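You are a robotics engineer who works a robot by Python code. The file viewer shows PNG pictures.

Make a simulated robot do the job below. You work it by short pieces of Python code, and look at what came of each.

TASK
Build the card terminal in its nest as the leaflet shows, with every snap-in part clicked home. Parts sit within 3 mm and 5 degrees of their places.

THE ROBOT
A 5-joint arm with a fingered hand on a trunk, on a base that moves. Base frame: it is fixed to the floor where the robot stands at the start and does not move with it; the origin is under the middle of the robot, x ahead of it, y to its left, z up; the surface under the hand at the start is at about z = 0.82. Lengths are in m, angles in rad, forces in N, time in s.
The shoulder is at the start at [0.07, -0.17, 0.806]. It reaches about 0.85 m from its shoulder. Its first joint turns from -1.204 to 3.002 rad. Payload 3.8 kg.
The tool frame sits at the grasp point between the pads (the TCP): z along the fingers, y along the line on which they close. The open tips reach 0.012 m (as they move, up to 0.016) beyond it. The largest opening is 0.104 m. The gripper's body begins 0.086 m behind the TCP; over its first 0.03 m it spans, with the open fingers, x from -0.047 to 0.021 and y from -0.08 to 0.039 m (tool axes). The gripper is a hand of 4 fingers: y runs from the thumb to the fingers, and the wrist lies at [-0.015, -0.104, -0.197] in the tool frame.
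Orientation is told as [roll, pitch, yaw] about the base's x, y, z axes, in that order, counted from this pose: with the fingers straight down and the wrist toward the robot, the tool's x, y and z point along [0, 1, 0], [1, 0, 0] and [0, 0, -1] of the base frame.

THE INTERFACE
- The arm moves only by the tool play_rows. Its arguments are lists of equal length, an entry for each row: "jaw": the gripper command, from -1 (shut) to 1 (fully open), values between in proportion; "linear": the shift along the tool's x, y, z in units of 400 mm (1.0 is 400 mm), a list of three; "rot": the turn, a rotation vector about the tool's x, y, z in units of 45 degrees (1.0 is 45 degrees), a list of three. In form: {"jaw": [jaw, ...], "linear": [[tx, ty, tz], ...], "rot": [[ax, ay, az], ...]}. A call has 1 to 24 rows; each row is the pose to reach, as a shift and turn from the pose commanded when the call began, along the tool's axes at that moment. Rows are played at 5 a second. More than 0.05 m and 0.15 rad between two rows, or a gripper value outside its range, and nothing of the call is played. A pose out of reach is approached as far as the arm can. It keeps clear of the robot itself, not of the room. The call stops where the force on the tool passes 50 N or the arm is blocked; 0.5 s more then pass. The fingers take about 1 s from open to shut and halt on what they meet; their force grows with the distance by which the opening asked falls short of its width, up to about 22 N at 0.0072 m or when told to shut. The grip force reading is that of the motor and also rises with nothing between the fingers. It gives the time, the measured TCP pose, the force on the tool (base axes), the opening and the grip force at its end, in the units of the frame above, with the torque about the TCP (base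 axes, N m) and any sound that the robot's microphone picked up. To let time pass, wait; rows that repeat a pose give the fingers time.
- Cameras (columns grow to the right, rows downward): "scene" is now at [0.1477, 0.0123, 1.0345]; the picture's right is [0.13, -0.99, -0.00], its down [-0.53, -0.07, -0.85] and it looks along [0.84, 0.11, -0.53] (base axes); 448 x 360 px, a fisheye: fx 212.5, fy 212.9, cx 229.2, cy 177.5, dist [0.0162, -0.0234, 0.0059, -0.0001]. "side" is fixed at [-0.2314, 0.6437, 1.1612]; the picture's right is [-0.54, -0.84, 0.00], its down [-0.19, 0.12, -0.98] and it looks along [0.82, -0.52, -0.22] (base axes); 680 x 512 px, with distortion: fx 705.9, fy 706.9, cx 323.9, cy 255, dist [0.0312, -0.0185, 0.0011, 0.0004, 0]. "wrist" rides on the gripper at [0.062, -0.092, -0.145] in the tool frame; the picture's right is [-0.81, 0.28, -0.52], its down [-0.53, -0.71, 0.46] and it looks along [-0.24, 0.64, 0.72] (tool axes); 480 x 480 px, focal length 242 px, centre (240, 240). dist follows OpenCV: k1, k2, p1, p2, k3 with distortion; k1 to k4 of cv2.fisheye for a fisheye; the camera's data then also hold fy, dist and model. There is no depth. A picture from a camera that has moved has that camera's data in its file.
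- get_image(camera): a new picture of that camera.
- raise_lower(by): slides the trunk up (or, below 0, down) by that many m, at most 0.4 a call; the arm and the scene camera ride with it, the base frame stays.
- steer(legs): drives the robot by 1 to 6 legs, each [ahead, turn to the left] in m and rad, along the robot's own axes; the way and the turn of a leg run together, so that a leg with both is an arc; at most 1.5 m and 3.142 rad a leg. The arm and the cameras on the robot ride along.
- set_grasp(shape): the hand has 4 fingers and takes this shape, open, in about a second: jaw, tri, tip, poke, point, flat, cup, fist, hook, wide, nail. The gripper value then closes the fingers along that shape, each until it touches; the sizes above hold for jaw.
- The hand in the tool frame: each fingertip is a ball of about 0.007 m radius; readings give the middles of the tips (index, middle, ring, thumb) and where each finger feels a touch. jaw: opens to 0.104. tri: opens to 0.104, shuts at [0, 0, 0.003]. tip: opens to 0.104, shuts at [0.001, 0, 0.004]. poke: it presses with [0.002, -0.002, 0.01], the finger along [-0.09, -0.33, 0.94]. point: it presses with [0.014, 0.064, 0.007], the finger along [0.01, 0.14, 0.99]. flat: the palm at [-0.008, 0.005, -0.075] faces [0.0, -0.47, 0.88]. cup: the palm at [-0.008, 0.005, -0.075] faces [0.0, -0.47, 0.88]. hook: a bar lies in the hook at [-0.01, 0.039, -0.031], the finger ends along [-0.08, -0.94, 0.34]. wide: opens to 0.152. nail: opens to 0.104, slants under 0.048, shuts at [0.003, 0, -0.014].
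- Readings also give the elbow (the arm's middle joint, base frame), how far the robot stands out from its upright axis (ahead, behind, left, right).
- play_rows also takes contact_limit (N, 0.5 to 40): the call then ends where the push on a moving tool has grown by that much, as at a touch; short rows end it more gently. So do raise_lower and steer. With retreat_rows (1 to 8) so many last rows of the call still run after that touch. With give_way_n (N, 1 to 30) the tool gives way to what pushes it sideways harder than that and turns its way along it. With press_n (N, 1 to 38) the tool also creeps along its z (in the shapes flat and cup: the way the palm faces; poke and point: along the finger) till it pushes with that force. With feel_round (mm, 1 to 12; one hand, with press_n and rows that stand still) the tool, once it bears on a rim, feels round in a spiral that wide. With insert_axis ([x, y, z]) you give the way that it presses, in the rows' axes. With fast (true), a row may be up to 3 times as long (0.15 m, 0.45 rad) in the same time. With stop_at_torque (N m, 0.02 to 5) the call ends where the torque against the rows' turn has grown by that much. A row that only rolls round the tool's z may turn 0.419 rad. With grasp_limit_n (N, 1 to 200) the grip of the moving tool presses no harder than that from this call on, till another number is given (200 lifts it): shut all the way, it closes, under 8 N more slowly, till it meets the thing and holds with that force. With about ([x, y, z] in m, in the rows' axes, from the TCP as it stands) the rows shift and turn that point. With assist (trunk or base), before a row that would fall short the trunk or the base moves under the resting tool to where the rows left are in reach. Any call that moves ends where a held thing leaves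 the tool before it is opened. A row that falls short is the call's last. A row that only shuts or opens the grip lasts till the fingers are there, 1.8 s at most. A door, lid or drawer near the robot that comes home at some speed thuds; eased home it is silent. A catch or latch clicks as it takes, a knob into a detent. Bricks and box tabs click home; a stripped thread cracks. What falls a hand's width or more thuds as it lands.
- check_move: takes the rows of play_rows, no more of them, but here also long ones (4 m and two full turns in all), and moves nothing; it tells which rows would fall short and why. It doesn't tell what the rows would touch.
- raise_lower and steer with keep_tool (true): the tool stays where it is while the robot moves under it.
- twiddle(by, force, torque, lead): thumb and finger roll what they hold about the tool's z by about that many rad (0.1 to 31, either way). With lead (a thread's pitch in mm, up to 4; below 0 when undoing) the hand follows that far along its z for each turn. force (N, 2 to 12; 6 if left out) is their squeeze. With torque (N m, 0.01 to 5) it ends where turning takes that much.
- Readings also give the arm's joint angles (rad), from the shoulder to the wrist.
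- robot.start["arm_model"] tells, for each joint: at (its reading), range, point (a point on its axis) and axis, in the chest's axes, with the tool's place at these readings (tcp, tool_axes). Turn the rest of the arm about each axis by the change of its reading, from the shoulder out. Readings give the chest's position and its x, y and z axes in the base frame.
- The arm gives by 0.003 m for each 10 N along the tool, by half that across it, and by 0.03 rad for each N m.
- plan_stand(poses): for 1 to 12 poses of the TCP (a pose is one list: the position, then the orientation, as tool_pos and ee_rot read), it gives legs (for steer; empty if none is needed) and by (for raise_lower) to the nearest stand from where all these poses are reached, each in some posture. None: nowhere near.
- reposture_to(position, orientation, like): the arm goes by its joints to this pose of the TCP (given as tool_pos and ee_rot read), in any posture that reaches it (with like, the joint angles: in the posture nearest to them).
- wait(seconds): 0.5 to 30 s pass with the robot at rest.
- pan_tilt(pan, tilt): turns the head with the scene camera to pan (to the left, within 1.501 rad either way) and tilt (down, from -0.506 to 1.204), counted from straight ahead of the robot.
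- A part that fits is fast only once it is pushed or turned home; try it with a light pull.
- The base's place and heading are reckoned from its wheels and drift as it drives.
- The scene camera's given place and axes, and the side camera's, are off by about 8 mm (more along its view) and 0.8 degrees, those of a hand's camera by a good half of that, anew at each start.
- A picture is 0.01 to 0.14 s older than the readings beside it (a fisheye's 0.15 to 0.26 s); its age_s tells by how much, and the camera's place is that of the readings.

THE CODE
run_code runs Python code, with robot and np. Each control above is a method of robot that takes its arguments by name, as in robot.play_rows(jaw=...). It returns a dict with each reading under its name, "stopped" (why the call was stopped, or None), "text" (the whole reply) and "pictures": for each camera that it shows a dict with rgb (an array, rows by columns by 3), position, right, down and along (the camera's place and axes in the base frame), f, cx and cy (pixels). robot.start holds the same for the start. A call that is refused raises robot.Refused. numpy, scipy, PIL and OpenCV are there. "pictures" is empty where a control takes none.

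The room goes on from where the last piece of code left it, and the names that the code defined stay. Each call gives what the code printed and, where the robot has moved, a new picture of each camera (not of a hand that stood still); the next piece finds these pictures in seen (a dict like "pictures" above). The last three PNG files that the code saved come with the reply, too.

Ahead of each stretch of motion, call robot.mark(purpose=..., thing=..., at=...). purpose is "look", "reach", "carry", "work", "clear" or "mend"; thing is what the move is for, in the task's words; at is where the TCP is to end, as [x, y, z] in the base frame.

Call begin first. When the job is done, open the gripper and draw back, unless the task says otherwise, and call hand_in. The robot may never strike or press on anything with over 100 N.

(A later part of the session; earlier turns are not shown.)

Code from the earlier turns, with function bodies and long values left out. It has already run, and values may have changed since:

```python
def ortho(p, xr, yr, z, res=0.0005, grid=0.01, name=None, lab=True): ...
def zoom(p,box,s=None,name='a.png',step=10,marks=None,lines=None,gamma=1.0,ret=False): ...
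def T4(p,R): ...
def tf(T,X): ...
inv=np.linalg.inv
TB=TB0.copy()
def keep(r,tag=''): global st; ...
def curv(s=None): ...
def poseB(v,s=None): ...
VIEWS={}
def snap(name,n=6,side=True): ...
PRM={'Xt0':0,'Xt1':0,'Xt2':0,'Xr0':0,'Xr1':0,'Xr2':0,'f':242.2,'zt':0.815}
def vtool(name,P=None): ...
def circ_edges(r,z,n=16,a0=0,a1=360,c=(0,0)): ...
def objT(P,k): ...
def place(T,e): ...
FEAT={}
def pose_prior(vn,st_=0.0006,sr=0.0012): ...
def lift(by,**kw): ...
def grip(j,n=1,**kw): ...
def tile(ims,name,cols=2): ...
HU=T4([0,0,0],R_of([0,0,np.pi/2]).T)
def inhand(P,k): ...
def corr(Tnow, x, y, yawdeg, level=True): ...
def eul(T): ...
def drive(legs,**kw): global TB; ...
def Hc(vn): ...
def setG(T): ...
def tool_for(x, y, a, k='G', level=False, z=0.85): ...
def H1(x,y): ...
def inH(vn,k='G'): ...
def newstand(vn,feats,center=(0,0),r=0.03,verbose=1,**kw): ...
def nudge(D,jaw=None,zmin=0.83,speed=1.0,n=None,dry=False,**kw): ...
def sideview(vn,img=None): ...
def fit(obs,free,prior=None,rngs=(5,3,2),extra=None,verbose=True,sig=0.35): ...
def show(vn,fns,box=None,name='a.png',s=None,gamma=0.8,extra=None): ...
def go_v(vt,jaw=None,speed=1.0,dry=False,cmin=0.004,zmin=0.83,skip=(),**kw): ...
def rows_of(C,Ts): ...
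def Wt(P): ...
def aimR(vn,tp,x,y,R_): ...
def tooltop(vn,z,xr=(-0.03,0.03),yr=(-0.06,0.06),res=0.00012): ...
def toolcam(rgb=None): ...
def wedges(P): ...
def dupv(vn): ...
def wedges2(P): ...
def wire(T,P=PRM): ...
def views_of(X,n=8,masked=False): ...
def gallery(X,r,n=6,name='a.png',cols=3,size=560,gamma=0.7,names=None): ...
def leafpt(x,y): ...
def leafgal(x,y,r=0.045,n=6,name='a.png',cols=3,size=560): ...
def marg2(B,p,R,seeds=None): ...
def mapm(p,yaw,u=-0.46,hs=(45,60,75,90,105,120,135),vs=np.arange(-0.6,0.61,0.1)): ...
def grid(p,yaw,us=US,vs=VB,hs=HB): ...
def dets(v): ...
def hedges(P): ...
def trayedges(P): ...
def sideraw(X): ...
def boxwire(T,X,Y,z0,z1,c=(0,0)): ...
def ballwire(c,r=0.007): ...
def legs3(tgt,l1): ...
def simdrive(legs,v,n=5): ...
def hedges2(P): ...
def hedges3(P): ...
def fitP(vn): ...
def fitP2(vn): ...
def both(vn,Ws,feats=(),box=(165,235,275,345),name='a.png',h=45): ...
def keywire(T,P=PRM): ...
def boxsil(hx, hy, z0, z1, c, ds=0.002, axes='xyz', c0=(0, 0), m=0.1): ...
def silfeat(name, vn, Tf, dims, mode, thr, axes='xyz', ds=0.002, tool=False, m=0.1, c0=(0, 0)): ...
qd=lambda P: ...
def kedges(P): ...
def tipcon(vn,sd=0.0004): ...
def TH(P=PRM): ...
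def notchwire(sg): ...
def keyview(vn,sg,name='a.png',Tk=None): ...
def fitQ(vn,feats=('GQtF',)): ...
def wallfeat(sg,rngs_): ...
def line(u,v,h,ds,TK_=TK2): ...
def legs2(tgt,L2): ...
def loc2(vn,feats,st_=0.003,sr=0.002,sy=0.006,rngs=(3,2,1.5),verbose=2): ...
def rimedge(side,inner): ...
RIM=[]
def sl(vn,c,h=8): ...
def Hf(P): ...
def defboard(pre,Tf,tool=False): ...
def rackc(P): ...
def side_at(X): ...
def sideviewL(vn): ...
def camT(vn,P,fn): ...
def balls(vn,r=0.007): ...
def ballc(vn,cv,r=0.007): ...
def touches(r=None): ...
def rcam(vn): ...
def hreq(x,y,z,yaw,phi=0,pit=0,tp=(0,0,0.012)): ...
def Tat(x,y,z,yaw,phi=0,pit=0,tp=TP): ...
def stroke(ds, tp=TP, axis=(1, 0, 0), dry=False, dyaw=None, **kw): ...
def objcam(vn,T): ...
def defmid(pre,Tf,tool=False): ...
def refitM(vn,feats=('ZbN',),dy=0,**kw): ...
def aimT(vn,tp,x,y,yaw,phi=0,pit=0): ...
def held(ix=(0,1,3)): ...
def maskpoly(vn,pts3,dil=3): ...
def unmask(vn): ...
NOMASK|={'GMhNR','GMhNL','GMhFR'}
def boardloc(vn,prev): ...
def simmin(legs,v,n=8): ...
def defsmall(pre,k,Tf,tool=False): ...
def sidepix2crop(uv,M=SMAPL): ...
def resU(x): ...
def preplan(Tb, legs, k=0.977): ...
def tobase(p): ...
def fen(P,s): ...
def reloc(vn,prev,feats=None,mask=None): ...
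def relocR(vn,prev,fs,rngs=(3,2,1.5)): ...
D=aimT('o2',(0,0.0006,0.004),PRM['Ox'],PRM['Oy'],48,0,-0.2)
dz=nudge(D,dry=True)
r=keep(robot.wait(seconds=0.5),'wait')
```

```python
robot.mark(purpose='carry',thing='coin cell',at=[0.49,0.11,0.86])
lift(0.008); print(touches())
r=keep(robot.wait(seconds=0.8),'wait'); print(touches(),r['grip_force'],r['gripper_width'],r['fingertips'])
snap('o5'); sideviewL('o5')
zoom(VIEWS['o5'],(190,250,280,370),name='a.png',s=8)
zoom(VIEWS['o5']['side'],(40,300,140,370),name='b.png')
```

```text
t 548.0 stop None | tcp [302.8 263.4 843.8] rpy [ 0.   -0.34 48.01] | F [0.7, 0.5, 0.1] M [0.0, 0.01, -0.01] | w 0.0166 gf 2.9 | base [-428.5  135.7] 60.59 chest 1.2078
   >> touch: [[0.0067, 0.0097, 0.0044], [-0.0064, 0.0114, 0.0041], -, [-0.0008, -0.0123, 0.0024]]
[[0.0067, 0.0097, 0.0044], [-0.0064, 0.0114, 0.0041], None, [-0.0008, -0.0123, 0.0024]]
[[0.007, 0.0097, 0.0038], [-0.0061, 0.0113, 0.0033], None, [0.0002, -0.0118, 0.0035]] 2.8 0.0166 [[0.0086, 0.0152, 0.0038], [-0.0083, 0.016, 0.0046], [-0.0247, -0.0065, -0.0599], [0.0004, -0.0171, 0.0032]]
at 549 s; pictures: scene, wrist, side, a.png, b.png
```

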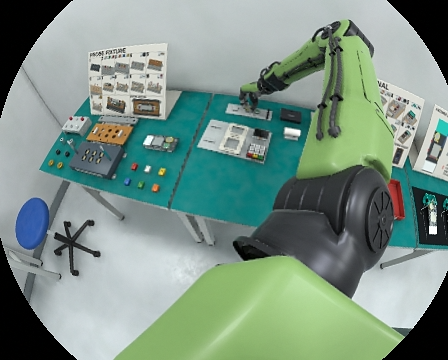

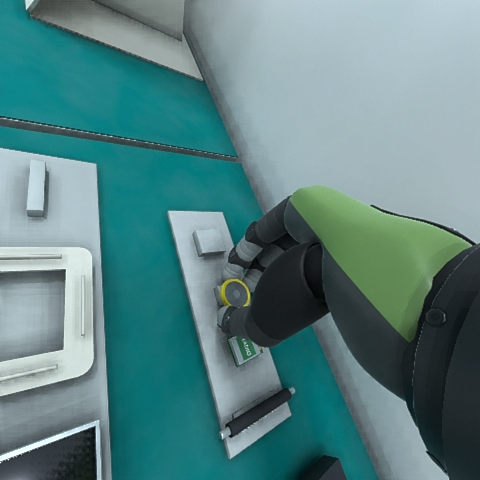

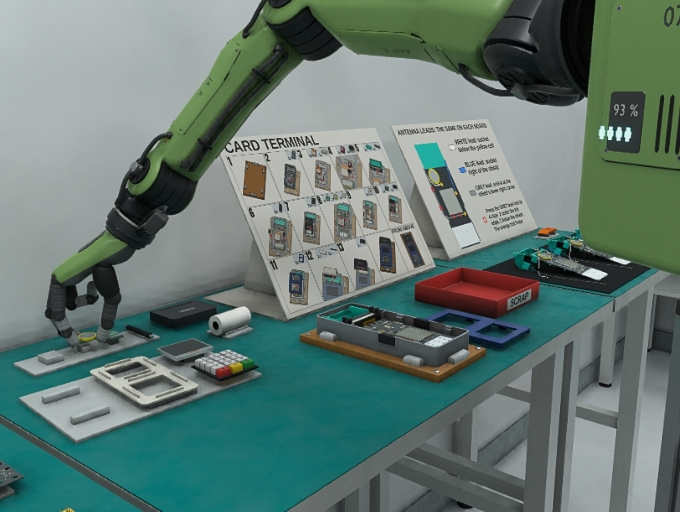

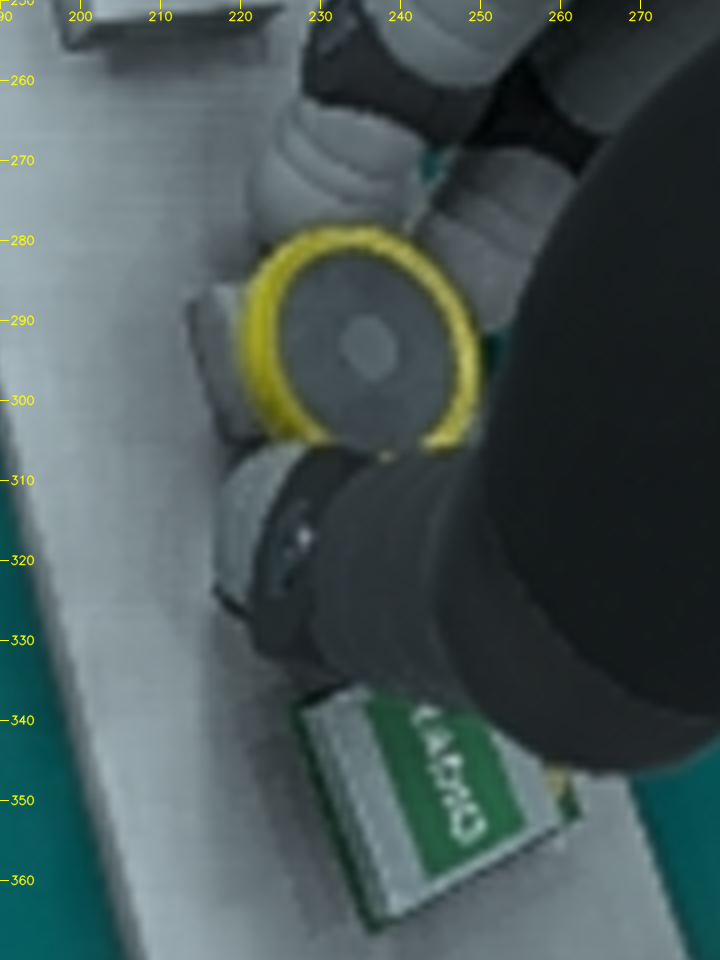

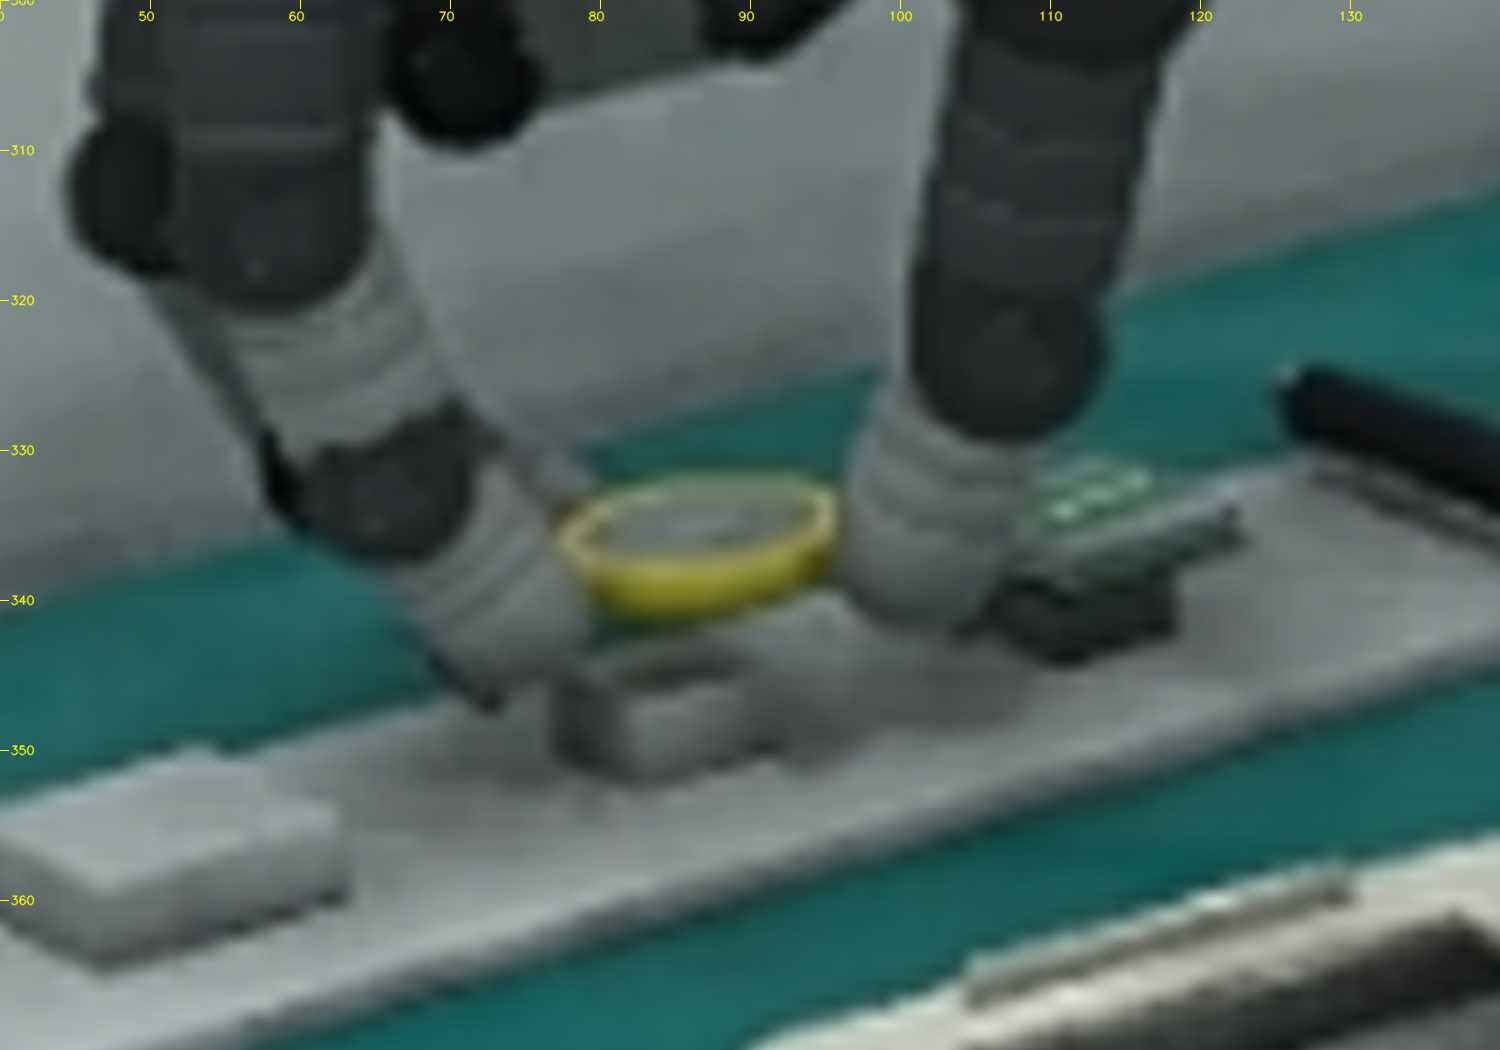

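```python
defsmall('GO','O',lambda P: inhand(P,'G'),True)
setG(T4([0,-0.0005,-0.0015],np.eye(3)))
NOMASK.update(['GOin','GOout']) if isinstance(NOMASK,set) else NOMASK.extend(['GOin','GOout'])
FEAT['GOin']=((lambda P: place(inhand(P,'G'),circ_edges(P['Ori'],0,20,a0=-20,a1=230))),)+FEAT['GOin'][1:]
FEAT['GOout']=((lambda P: place(inhand(P,'G'),circ_edges(P['OR'],-0.0008,12,a0=-10,a1=130))),)+FEAT['GOout'][1:]
fit([('o5','GOin')],['Gx','Gy','Gz'],{'Gz':(-0.0015,0.0004)},rngs=(3,2,1.5),verbose=2)
show('o5',['GOin','GOout'],name='a.png',box=(200,260,270,330))
x,y=H1(0.0045,0.0132); v0=curv()
for d in (0.38,0.40,0.42):
    Tt=tool_for(x,y,50-90,z=0.885); v=preplan(Tt,[[-d,0]]); vv=v.copy(); vv[5]=v0[5]+0.042; print(d,v.round(3),(v-vv).round(3),eul(TB@poseB(vv)),simmin([[-d,0]],vv)[0])
```

```text
o5:GOin 20/20 0.11
Gx=-0.09(0.22)  Gy=-0.09(0.32)  Gz=-1.54(0.39)
0.38 [-1.     2.11   1.788 -0.346  2.261  1.262] [0.    0.    0.    0.    0.    0.012] [187.06 336.56 874.66] mm [-180.    0.  140.] deg (0.0162, 'housing', 0)
0.4 [-1.01   2.175  1.741 -0.305  2.328  1.253] [0.    0.    0.    0.    0.    0.003] [196.66 353.58 883.57] mm [-180.    0.  140.] deg (0.0251, 'housing', 0)
0.42 [-1.021  2.236  1.69  -0.26   2.389  1.244] [ 0.     0.     0.     0.     0.    -0.006] [206.26 370.6  892.61] mm [180.  -0. 140.] deg (0.0341, 'housing', 0)
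at 549 s; pictures: a.png
```

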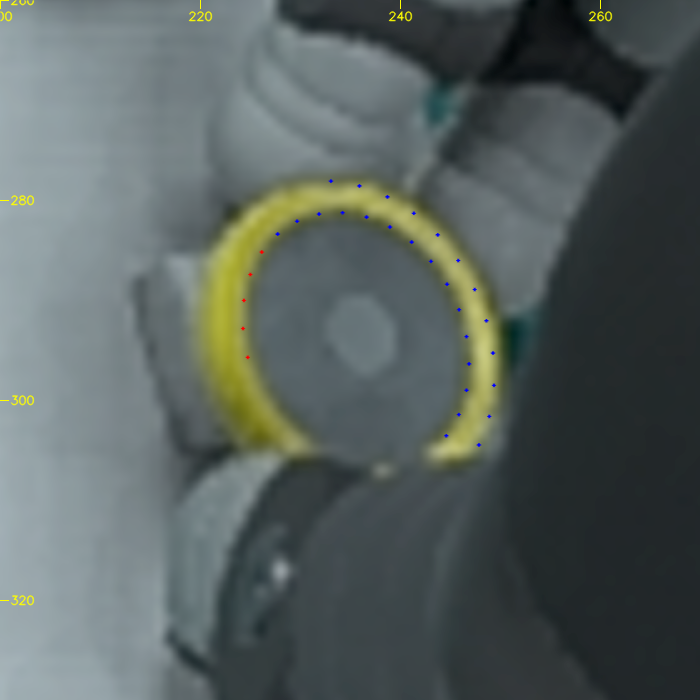

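```python
Tt=tool_for(x,y,50-90,z=0.885); v=preplan(Tt,[[-0.40,0]])
lift(v[5]-curv()[5]); print(touches()); assert held()
go_v(v,speed=0.25,zmin=0.87); assert held()
drive([[-0.40,0]]); print(touches())
snap('o6'); sideview('o6')
newstand('o6',['nN','nL','sNR','sNL','sFR','sFL','edge','rNo','rNi','rLo','rLi','M1pad'])
loc2('o6',RIM+['M1pad'])
fit([('o6','GOin')],['Gx','Gy','Gz'],{'Gz':(-0.0015,0.0004)},rngs=(3,2,1.5),verbose=2)
inH('o6')
show('o6',RIM+['M1pad','GOin'],name='a.png')
```

```text
t 550.0 stop None | tcp [304.4 263.  889.6] rpy [ 0.06 -0.46 48.13] | F [0.4, 0.4, -0.7] M [0.02, -0.01, 0.02] | w 0.0166 gf 3.3 | base [-428.2  135.9] 60.58 chest 1.2522
   >> touch: [[0.0069, 0.0098, 0.0037], [-0.0059, 0.012, 0.0038], -, [-0.0005, -0.0121, 0.0024]]
[[0.0069, 0.0098, 0.0037], [-0.0059, 0.012, 0.0038], None, [-0.0005, -0.0121, 0.0024]]
rows 17 z min 0.8863 max 0.8897 end 0.8863 (0.0324, 'wall', 9) every row is in reach
t 553.7 stop None | tcp [196.4 352.6 885.5] rpy [ 0.17  0.06 49.96] | F [0.1, 0.3, 0.1] M [-0.01, 0.01, 0.02] | w 0.0163 gf 2.9 | base [-428.2  135.8] 60.59 chest 1.2523
   >> touch: [[0.0072, 0.0095, 0.0034], [-0.0062, 0.0117, 0.004], -, [-0.0006, -0.0117, 0.0033]]
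   >> joints allow a turn about the tool's z of: [0.0, 0.0]
odometry [-624.6459 -208.8317] 59.9568429872217 commanded -624.6442204638416 -212.65764840486577 60.588525889075655
t 556.3 stop None | tcp [  1.5   6.2 885.2] rpy [ 0.17  0.   49.68] | F [0.1, 0.8, -0.4] M [-0.02, 0.02, 0.02] | w 0.0163 gf 3.2 | base [-624.6 -208.8] 60.42 chest 1.2513
   >> touch: [[0.0069, 0.0102, 0.0038], [-0.0053, 0.0108, 0.0043], -, [0.0002, -0.012, 0.0033]]
[[0.0069, 0.0102, 0.0038], [-0.0053, 0.0108, 0.0043], None, [0.0002, -0.012, 0.0033]]
coarse 20.323373116175336 [4. 4. 0.] 0.5
o6:nN 20/20 0.76 | o6:nL 21/30 0.14 | o6:sNR 3/10 0.87 | o6:sNL 10/10 0.24 | o6:sFR 7/10 0.69 | o6:sFL 0/10 0.00 | o6:edge 0/60 0.00 | o6:rNo 18/18 0.30 | o6:rNi 18/18 0.39 | o6:rLo 12/33 0.34 | o6:rLi 14/33 0.29 | o6:M1pad 43/48 0.86
S16x=0.31(0.80)  S16y=0.87(0.81)  S16h=0.01(0.11)
base [-630.1 -206.6] 59.94
o6:rLi 14/33 0.18 | o6:rLo 12/33 0.34 | o6:rRi 22/33 0.76 | o6:rRo 20/33 0.24 | o6:rNi 18/18 0.11 | o6:rNo 18/18 0.68 | o6:rFi 0/18 0.00 | o6:rFo 0/18 0.00 | o6:M1pad 48/48 0.77
o6.t0=-0.16(0.08)  o6.t1=-0.49(0.11)  o6.t2=0.32(0.30)  o6.r0=0.04(0.11)  o6.r1=0.11(0.11)  o6.r2=-0.13(0.07)
o6:GOin 20/20 0.14
Gx=-0.15(0.22)  Gy=-0.22(0.32)  Gz=-1.48(0.39)
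part in housing frame [-2.62  2.51 54.56] mm [ -0.05   0.28 -40.5 ] deg
at 556 s; pictures: scene, wrist, side, a.png
```

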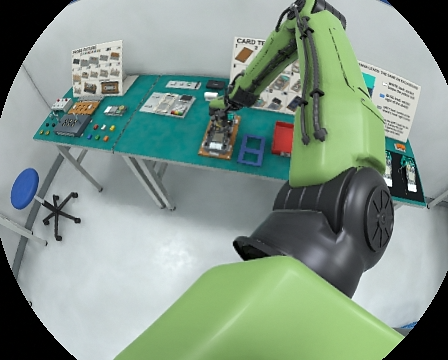

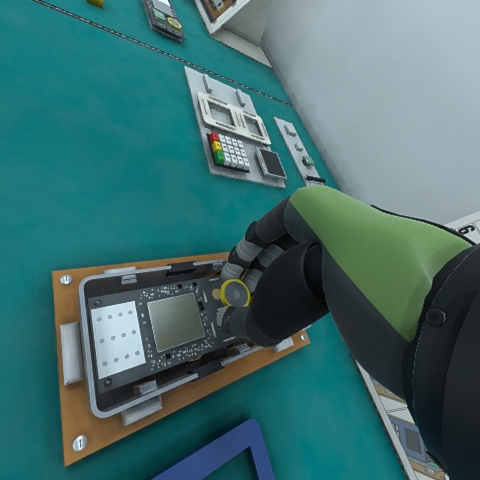

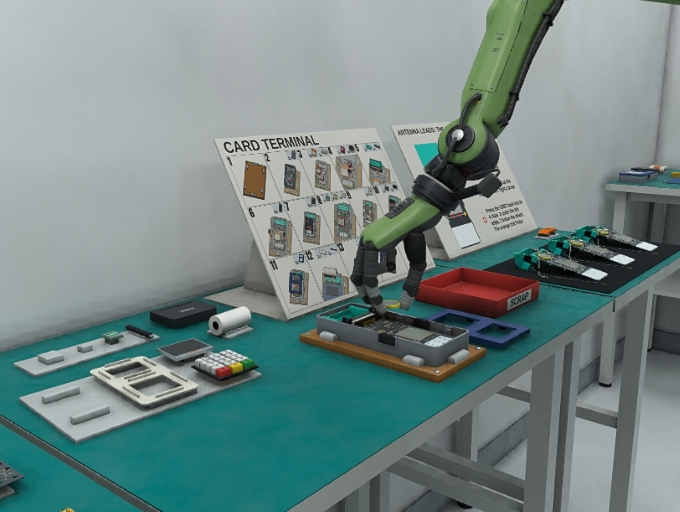

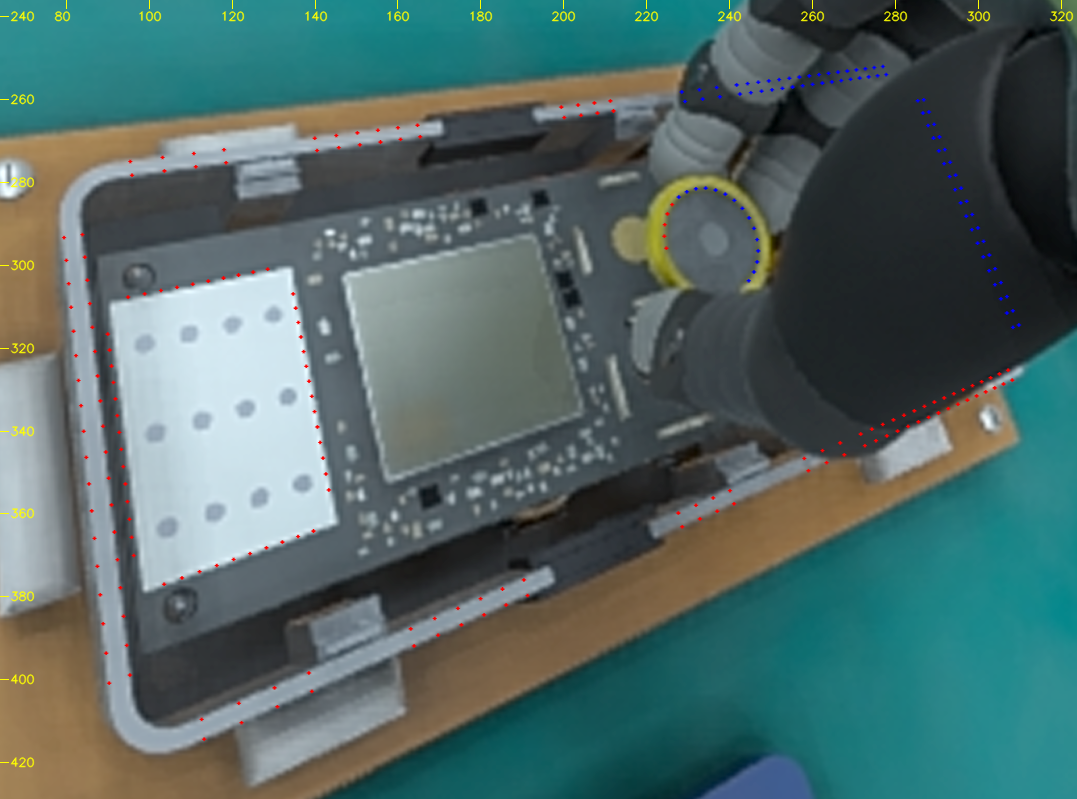

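```python
vs=['o6','n17','n15','m33']
vp={}
for v_ in vs:
    vp.update({k:(PRM[k],s_) for k,(m_,s_) in pose_prior(v_,0.002,0.002).items()}); vp[v_+'.r2']=(PRM[v_+'.r2'],0.005)
fit([(v_,f) for v_ in vs for f in RIM+['M1pad']],list(vp)+['M1x','M1y','M1z','M1a'],vp,rngs=(2,1.5),verbose=1)
inH('o6')
zb=PRM['M1z']
ims=[ortho(Hc(vn),(-0.025,0.03),(-0.035,0.04),zb,res=0.0001,grid=0.01) for vn in ['n17','o6']]
ims+=[ortho(Hc(vn),(-0.025,0.03),(-0.035,0.04),zb+0.002,res=0.0001,grid=0.01) for vn in ['n17','o6']]
tile(ims,'a.png',2)
```

```text
o6:rLi 14/33 0.15 | o6:rLo 12/33 0.37 | o6:rRi 22/33 0.70 | o6:rRo 20/33 0.23 | o6:rNi 18/18 0.13 | o6:rNo 18/18 0.60 | o6:rFi 0/18 0.00 | o6:rFo 0/18 0.00 | o6:M1pad 48/48 0.28 | n17:rLi 14/33 0.39 | n17:rLo 13/33 0.24 | n17:rRi 33/33 0.21 | n17:rRo 33/33 0.28 | n17:rNi 18/18 0.20 | n17:rNo 18/18 0.24 | n17:rFi 18/18 0.30 | n17:rFo 18/18 0.34 | n17:M1pad 48/48 0.16 | n15:rLi 14/33 0.22 | n15:rLo 13/33 0.31 | n15:rRi 33/33 0.28 | n15:rRo 33/33 0.21 | n15:rNi 18/18 0.21 | n15:rNo 18/18 0.26 | n15:rFi 18/18 0.29 | n15:rFo 18/18 0.32 | n15:M1pad 48/48 0.11 | m33:rLi 10/33 0.37 | m33:rLo 9/33 0.17 | m33:rRi 31/33 0.23 | m33:rRo 31/33 0.40 | m33:rNi 18/18 0.46 | m33:rNo 18/18 0.09 | m33:rFi 14/18 0.23 | m33:rFo 13/18 0.43 | m33:M1pad 48/48 0.28
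M1x=-29.44(0.07)  M1y=0.18(0.22)  M1z=15.23(0.29)  M1a=0.06(0.23)
part in housing frame [-2.56  2.45 54.75] mm [ -0.09   0.36 -40.46] deg
at 556 s; pictures: a.png
```

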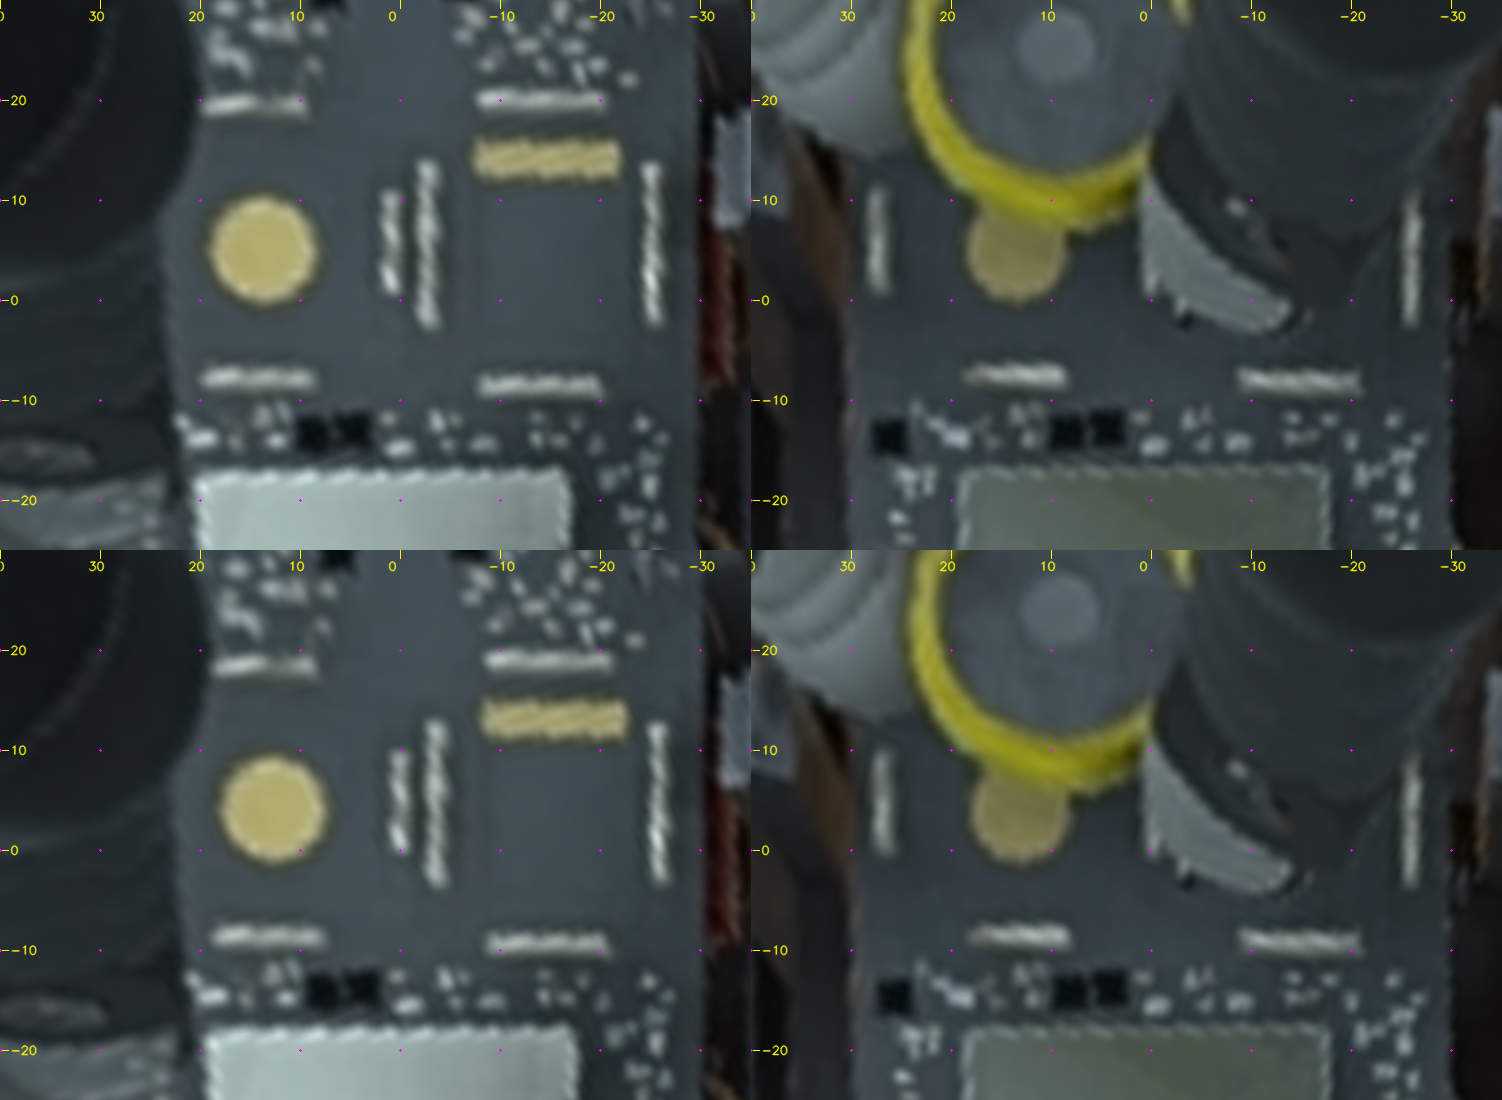

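```python
Tn=inH('o6'); x,y=H1(0.0048,0.0132)
D=corr(Tn,x,y,np.degrees(np.arctan2(Tn[1,0],Tn[0,0]))); dz=nudge(D,dry=True)
nudge(D,n=3); assert held()
zs=Tn[2,3]+dz-PRM['Nz']; print(zs)
lift(-(zs-0.037),contact_limit=2); print(touches())
snap('o7'); sideview('o7')
COINM=np.c_[circ_edges(0.0135,0,12)[0]]
def reloc(vn,prev,feats=None,mask=None):
    for k in pose_prior(vn): PRM[k]=PRM.get(k.replace(vn,prev),0)
    if mask is not None: maskpoly(vn,tf(vtool(vn)@inhand(PRM,'G'),mask))
    vp={k:(PRM[k],s_) for k,(m_,s_) in pose_prior(vn,0.002,0.002).items()}; vp[vn+'.r2']=(PRM[vn+'.r2'],0.005)
    fit([(vn,f) for f in ['nN','sNR','sNL','sFR','rFo','rFi','rRi','M1pad']],list(vp),vp,rngs=(4,3,2),verbose=0)
    fit([(vn,f) for f in (feats or RIM+['M1pad'])],list(vp),vp,rngs=(2,1.5),verbose=2)
    if mask is not None: unmask(vn)
reloc('o7','o6',mask=COINM)
fit([('o7','GOin')],['Gx','Gy','Gz'],{'Gz':(-0.0015,0.0003)},rngs=(3,2,1.5),verbose=2)
inH('o7')
ortho(Hc('o7'),(-0.025,0.03),(-0.035,0.04),0.0172,res=0.0001,grid=0.01,name='a.png')
zoom(VIEWS['o7']['side'],(340,280,450,355),name='b.png')
```

```text
part in housing frame [-2.56  2.45 54.75] mm [ -0.09   0.36 -40.46] deg
nudge mm [ 7.42 10.7   5.29] chest off 1.8
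nudge mm [ 7.42 10.7   5.29] chest off 1.8
t 557.4 stop None | tcp [  5.3  12.8 890.7] rpy [-0.34 -0.29 49.19] | F [0.3, 0.3, 0.2] M [-0.02, 0.03, 0.02] | w 0.0163 gf 3.4 | base [-630.  -206.7] 59.92 chest 1.2532
   >> touch: [[0.0075, 0.0098, 0.0037], [-0.0058, 0.0119, 0.0037], -, [-0.0002, -0.0127, 0.0028]]
   >> joints allow a turn about the tool's z of: [0.0, 0.0]
0.06003890814239887
t 559.4 stop None | tcp [  3.2  12.3 868.3] rpy [-0.23 -0.4  49.25] | F [-0.1, -0.3, 0.1] M [0.02, -0.02, -0.01] | w 0.0167 gf 3.5 | base [-630.7 -207.2] 59.92 chest 1.2282
   >> touch: [[0.0071, 0.0099, 0.0048], [-0.0061, 0.0106, 0.0039], -, [0.0, -0.012, 0.0031]]
[[0.0071, 0.0099, 0.0048], [-0.0061, 0.0106, 0.0039], None, [0.0, -0.012, 0.0031]]
o7:rLi 14/33 0.13 | o7:rLo 12/33 0.34 | o7:rRi 33/33 0.28 | o7:rRo 28/33 0.22 | o7:rNi 18/18 0.10 | o7:rNo 18/18 0.85 | o7:rFi 2/18 0.38 | o7:rFo 2/18 0.35 | o7:M1pad 48/48 0.36
o7.t0=1.98(0.05)  o7.t1=1.05(0.07)  o7.t2=0.08(0.19)  o7.r0=0.07(0.11)  o7.r1=0.27(0.10)  o7.r2=-0.29(0.04)
o7:GOin 20/20 0.11
Gx=0.03(0.19)  Gy=-0.23(0.27)  Gz=-1.53(0.30)
part in housing frame [ 4.99 13.22 37.37] mm [  0.28   0.02 -40.61] deg
at 559 s; pictures: scene, wrist, side, a.png, b.png
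```

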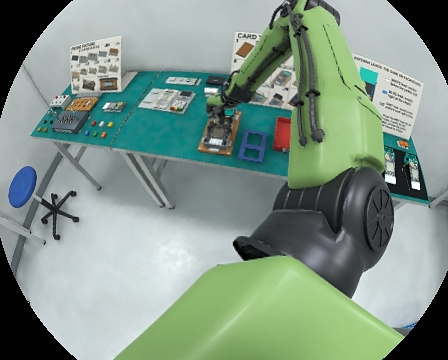

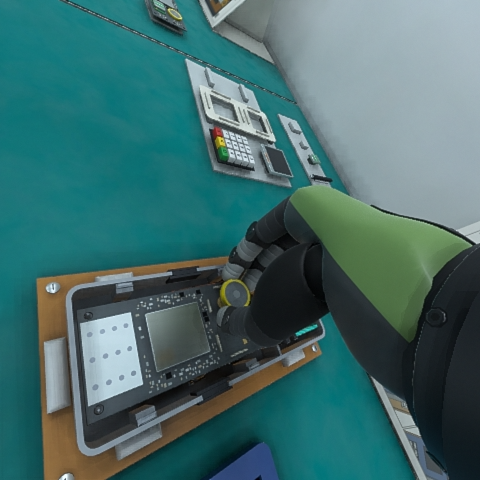

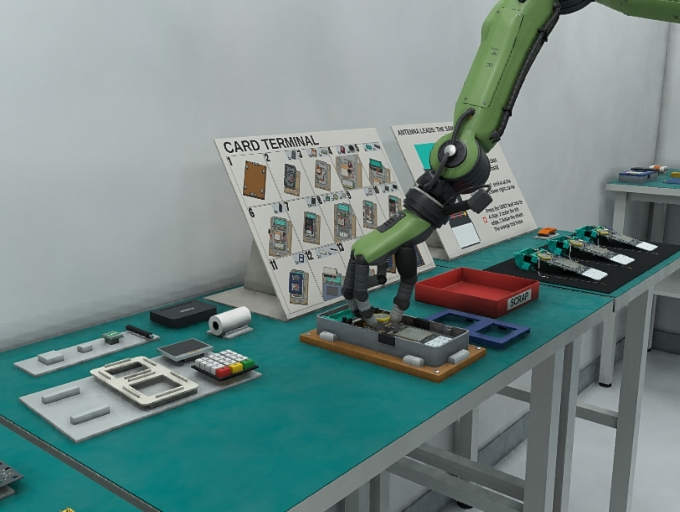

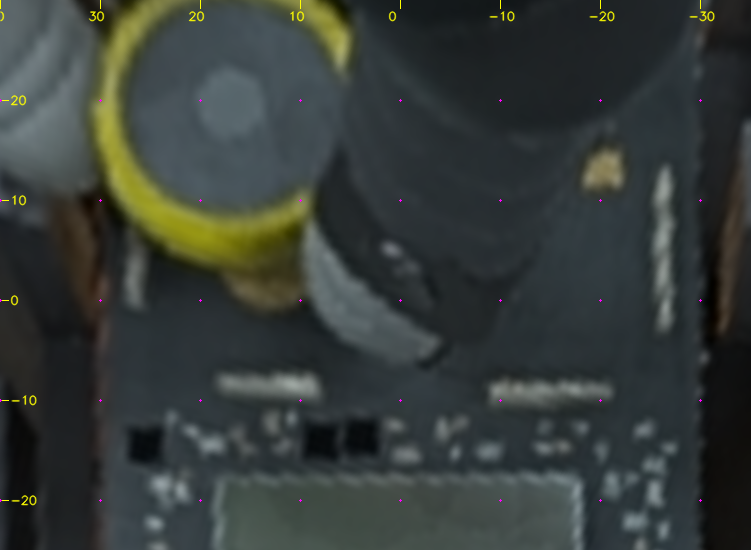

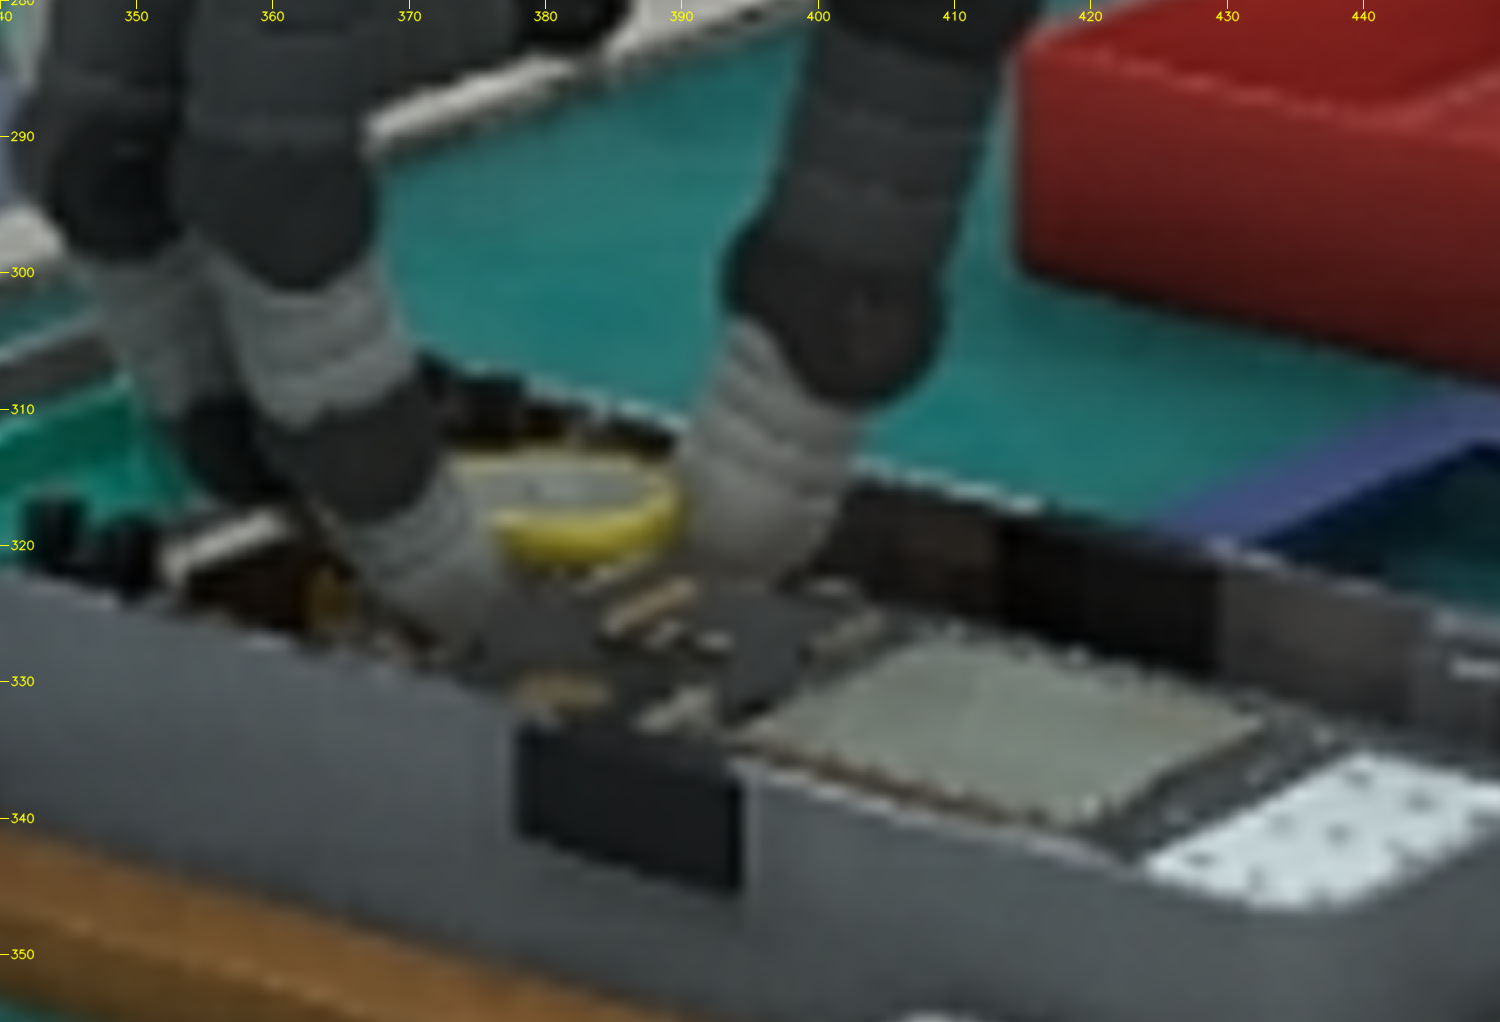

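```python
lift(-0.0065,contact_limit=2); print(touches())
snap('o8'); sideview('o8')
reloc('o8','o7',mask=COINM)
fit([('o8','GOin')],['Gx','Gy','Gz'],{'Gz':(-0.0015,0.0003)},rngs=(3,2,1.5),verbose=2)
inH('o8')
ortho(Hc('o8'),(-0.025,0.03),(-0.035,0.04),0.0172,res=0.0001,grid=0.01,name='a.png')
show('o8s',['GOin','M1gold'],box=(195,215,260,270),name='b.png',s=14)
```

```text
t 560.7 stop the force on the tool changed by as much as was asked; the commanded pose is now the measured one | tcp [  5.4  12.3 862.5] rpy [-0.11 -0.4  49.42] | F [0.1, -1.0, 0.4] M [-0.01, -0.01, 0.0] | w 0.0167 gf 2.8 | base [-630.5 -207.7] 59.96 chest 1.2212
   >> touch: [[0.0082, 0.0111, 0.0058], [-0.0059, 0.0103, 0.0043], -, [0.0001, -0.0127, 0.0032]]
   >> stopped: the force on the tool changed by as much as was asked; the commanded pose is now the measured one
[[0.0082, 0.0111, 0.0058], [-0.0059, 0.0103, 0.0043], None, [0.0001, -0.0127, 0.0032]]
o8:rLi 14/33 0.15 | o8:rLo 12/33 0.37 | o8:rRi 33/33 0.25 | o8:rRo 28/33 0.24 | o8:rNi 18/18 0.13 | o8:rNo 18/18 0.83 | o8:rFi 2/18 0.61 | o8:rFo 2/18 0.11 | o8:M1pad 48/48 0.36
o8.t0=0.41(0.05)  o8.t1=0.29(0.06)  o8.t2=0.48(0.18)  o8.r0=0.08(0.11)  o8.r1=0.31(0.09)  o8.r2=-0.38(0.04)
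o8:GOin 20/20 0.14
Gx=0.28(0.19)  Gy=-0.57(0.27)  Gz=-1.53(0.30)
part in housing frame [ 5.6  12.04 31.95] mm [  0.26   0.17 -40.52] deg
at 562 s; pictures: scene, wrist, side, a.png, b.png
```

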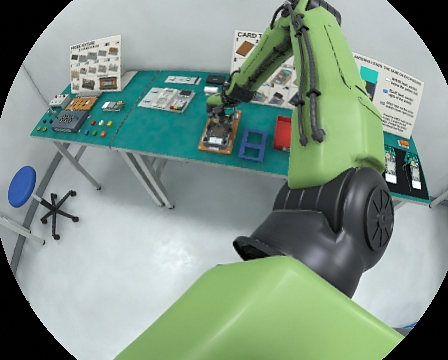

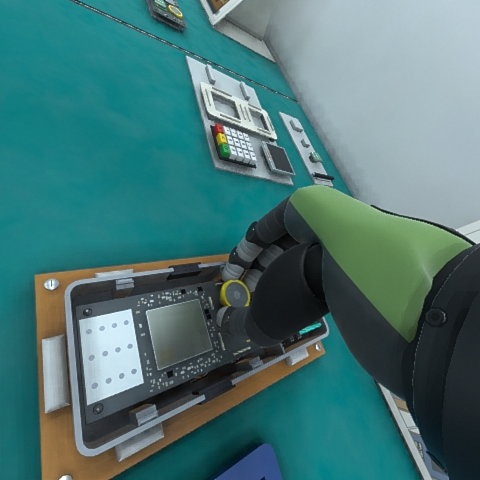

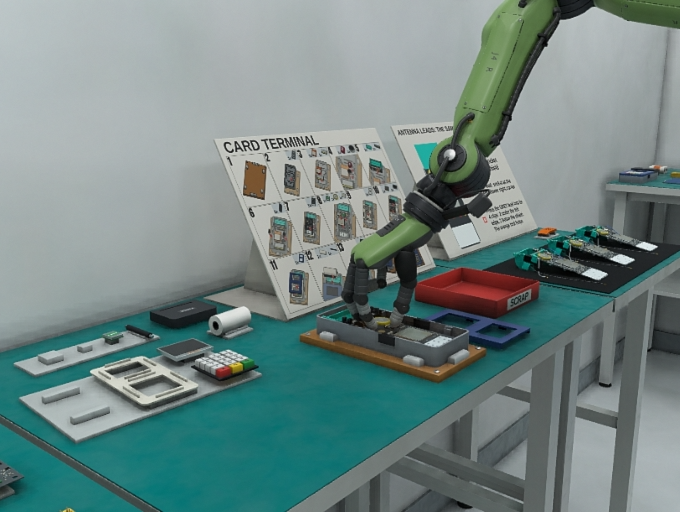

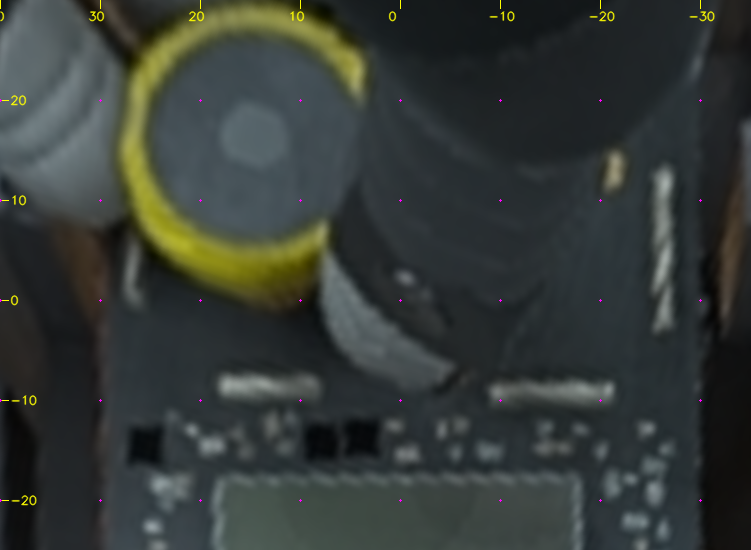

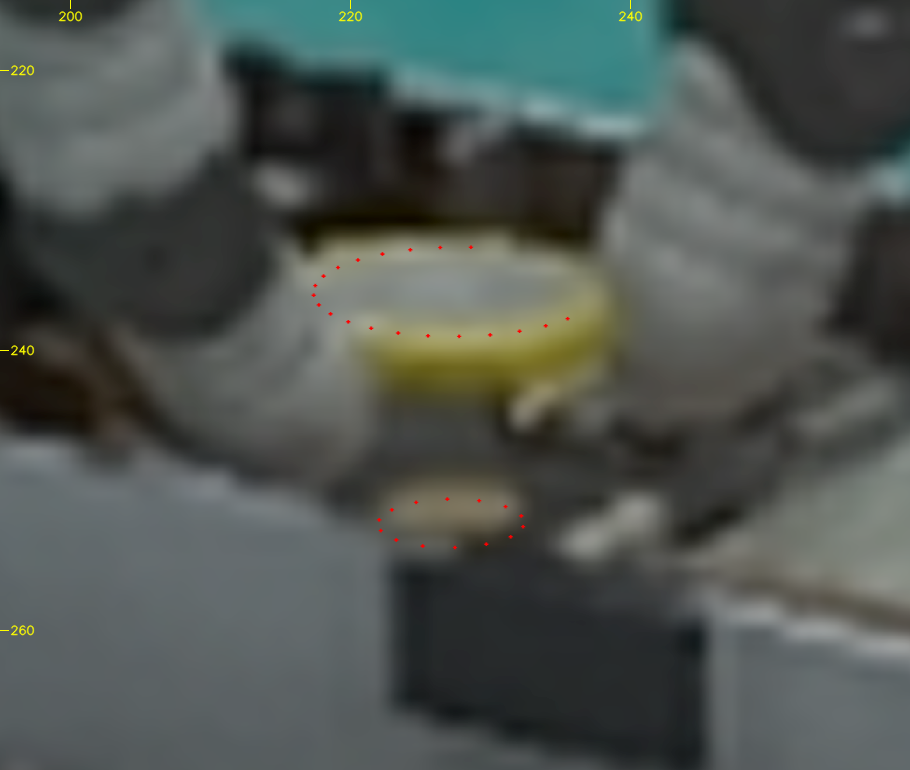

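```python
lift(0.003); print(touches())
snap('o9'); sideview('o9')
reloc('o9','o8',mask=COINM)
fit([('o9','GOin')],['Gx','Gy','Gz'],{'Gz':(-0.0015,0.0003)},rngs=(3,2,1.5),verbose=2)
inH('o9')
show('o9s',['GOin','M1gold'],box=(195,215,260,270),name='b.png',s=14)
```

```text
t 563.1 stop None | tcp [  4.   13.  865.5] rpy [-0.11 -0.52 49.42] | F [0.3, 0.0, 0.0] M [0.03, 0.0, -0.01] | w 0.0163 gf 3.4 | base [-630.7 -207.7] 59.97 chest 1.2254
   >> touch: [[0.0068, 0.0102, 0.0056], [-0.0058, 0.0107, 0.0038], -, [0.0001, -0.0115, 0.0026]]
[[0.0068, 0.0102, 0.0056], [-0.0058, 0.0107, 0.0038], None, [0.0001, -0.0115, 0.0026]]
o9:rLi 14/33 0.15 | o9:rLo 12/33 0.36 | o9:rRi 33/33 0.25 | o9:rRo 29/33 0.23 | o9:rNi 18/18 0.13 | o9:rNo 18/18 0.83 | o9:rFi 2/18 0.60 | o9:rFo 2/18 0.11 | o9:M1pad 48/48 0.35
o9.t0=1.38(0.05)  o9.t1=-0.02(0.06)  o9.t2=0.78(0.19)  o9.r0=0.09(0.11)  o9.r1=0.35(0.09)  o9.r2=-0.35(0.04)
o9:GOin 20/20 0.12
Gx=0.19(0.19)  Gy=-0.47(0.27)  Gz=-1.53(0.30)
part in housing frame [ 5.12 12.56 35.26] mm [  0.36   0.21 -40.49] deg
at 563 s; pictures: scene, wrist, side, b.png
```

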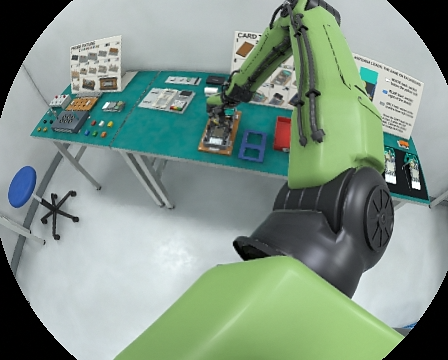

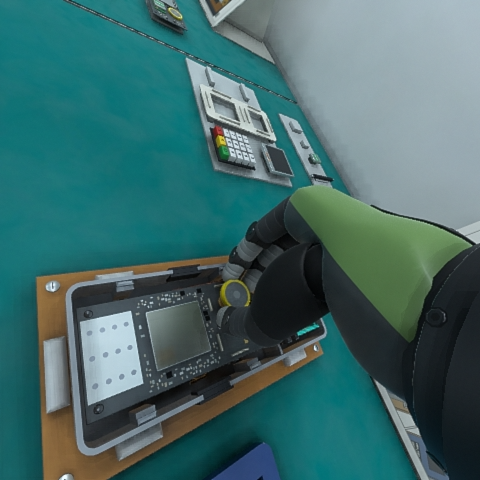

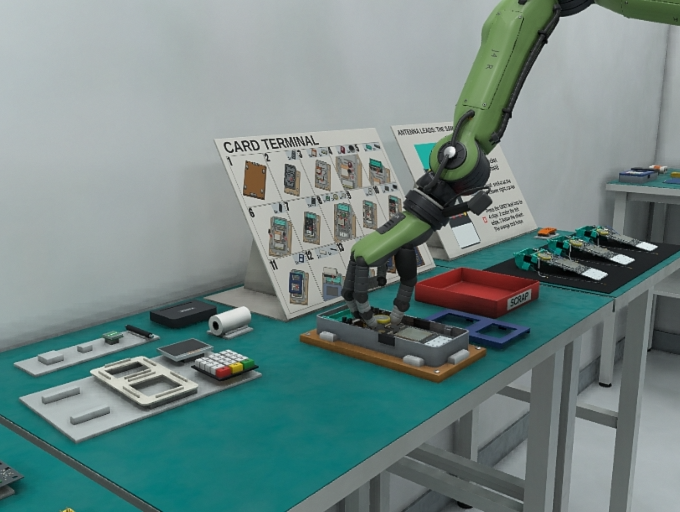

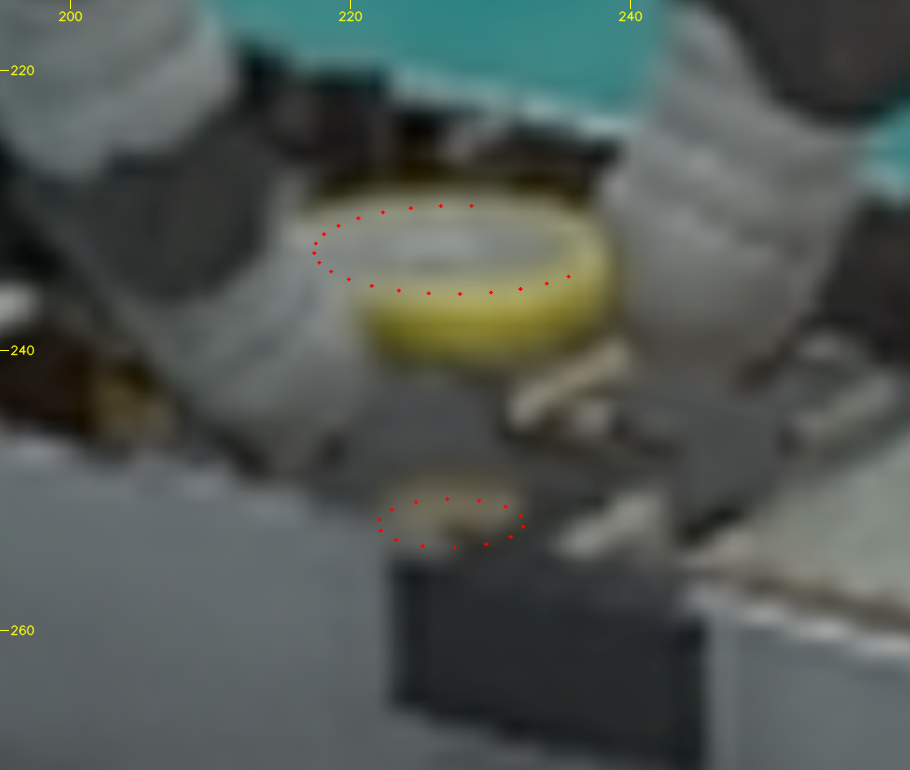

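```python
nudge(T4([-0.0002,0.0008,0],np.eye(3))); print(touches())
snap('o10'); sideview('o10')
reloc('o10','o9',mask=COINM)
fit([('o10','GOin')],['Gx','Gy','Gz'],{'Gz':(-0.0015,0.0003)},rngs=(3,2,1.5),verbose=2)
Tn=inH('o10')
```

```text
nudge mm [-0.2   0.8   0.24] chest off 2.0
t 563.6 stop None | tcp [  4.8  12.8 865.9] rpy [-0.11 -0.34 49.25] | F [0.4, 0.2, -0.4] M [0.02, 0.03, 0.01] | w 0.0163 gf 3.1 | base [-630.8 -207.8] 59.95 chest 1.2254
   >> touch: [[0.0072, 0.0098, 0.0041], [-0.0062, 0.0099, 0.0036], -, [0.0003, -0.0119, 0.0032]]
   >> joints allow a turn about the tool's z of: [0.0, 0.0]
[[0.0072, 0.0098, 0.0041], [-0.0062, 0.0099, 0.0036], None, [0.0003, -0.0119, 0.0032]]
o10:rLi 14/33 0.16 | o10:rLo 12/33 0.37 | o10:rRi 33/33 0.26 | o10:rRo 28/33 0.25 | o10:rNi 18/18 0.12 | o10:rNo 18/18 0.85 | o10:rFi 2/18 0.74 | o10:rFo 2/18 0.06 | o10:M1pad 48/48 0.33
o10.t0=0.85(0.05)  o10.t1=0.13(0.06)  o10.t2=0.08(0.19)  o10.r0=0.09(0.11)  o10.r1=0.36(0.09)  o10.r2=-0.24(0.04)
o10:GOin 20/20 0.12
Gx=0.19(0.19)  Gy=-0.48(0.27)  Gz=-1.53(0.30)
part in housing frame [ 5.37 12.54 34.96] mm [  0.18   0.22 -40.55] deg
at 564 s; pictures: scene, wrist, side
```

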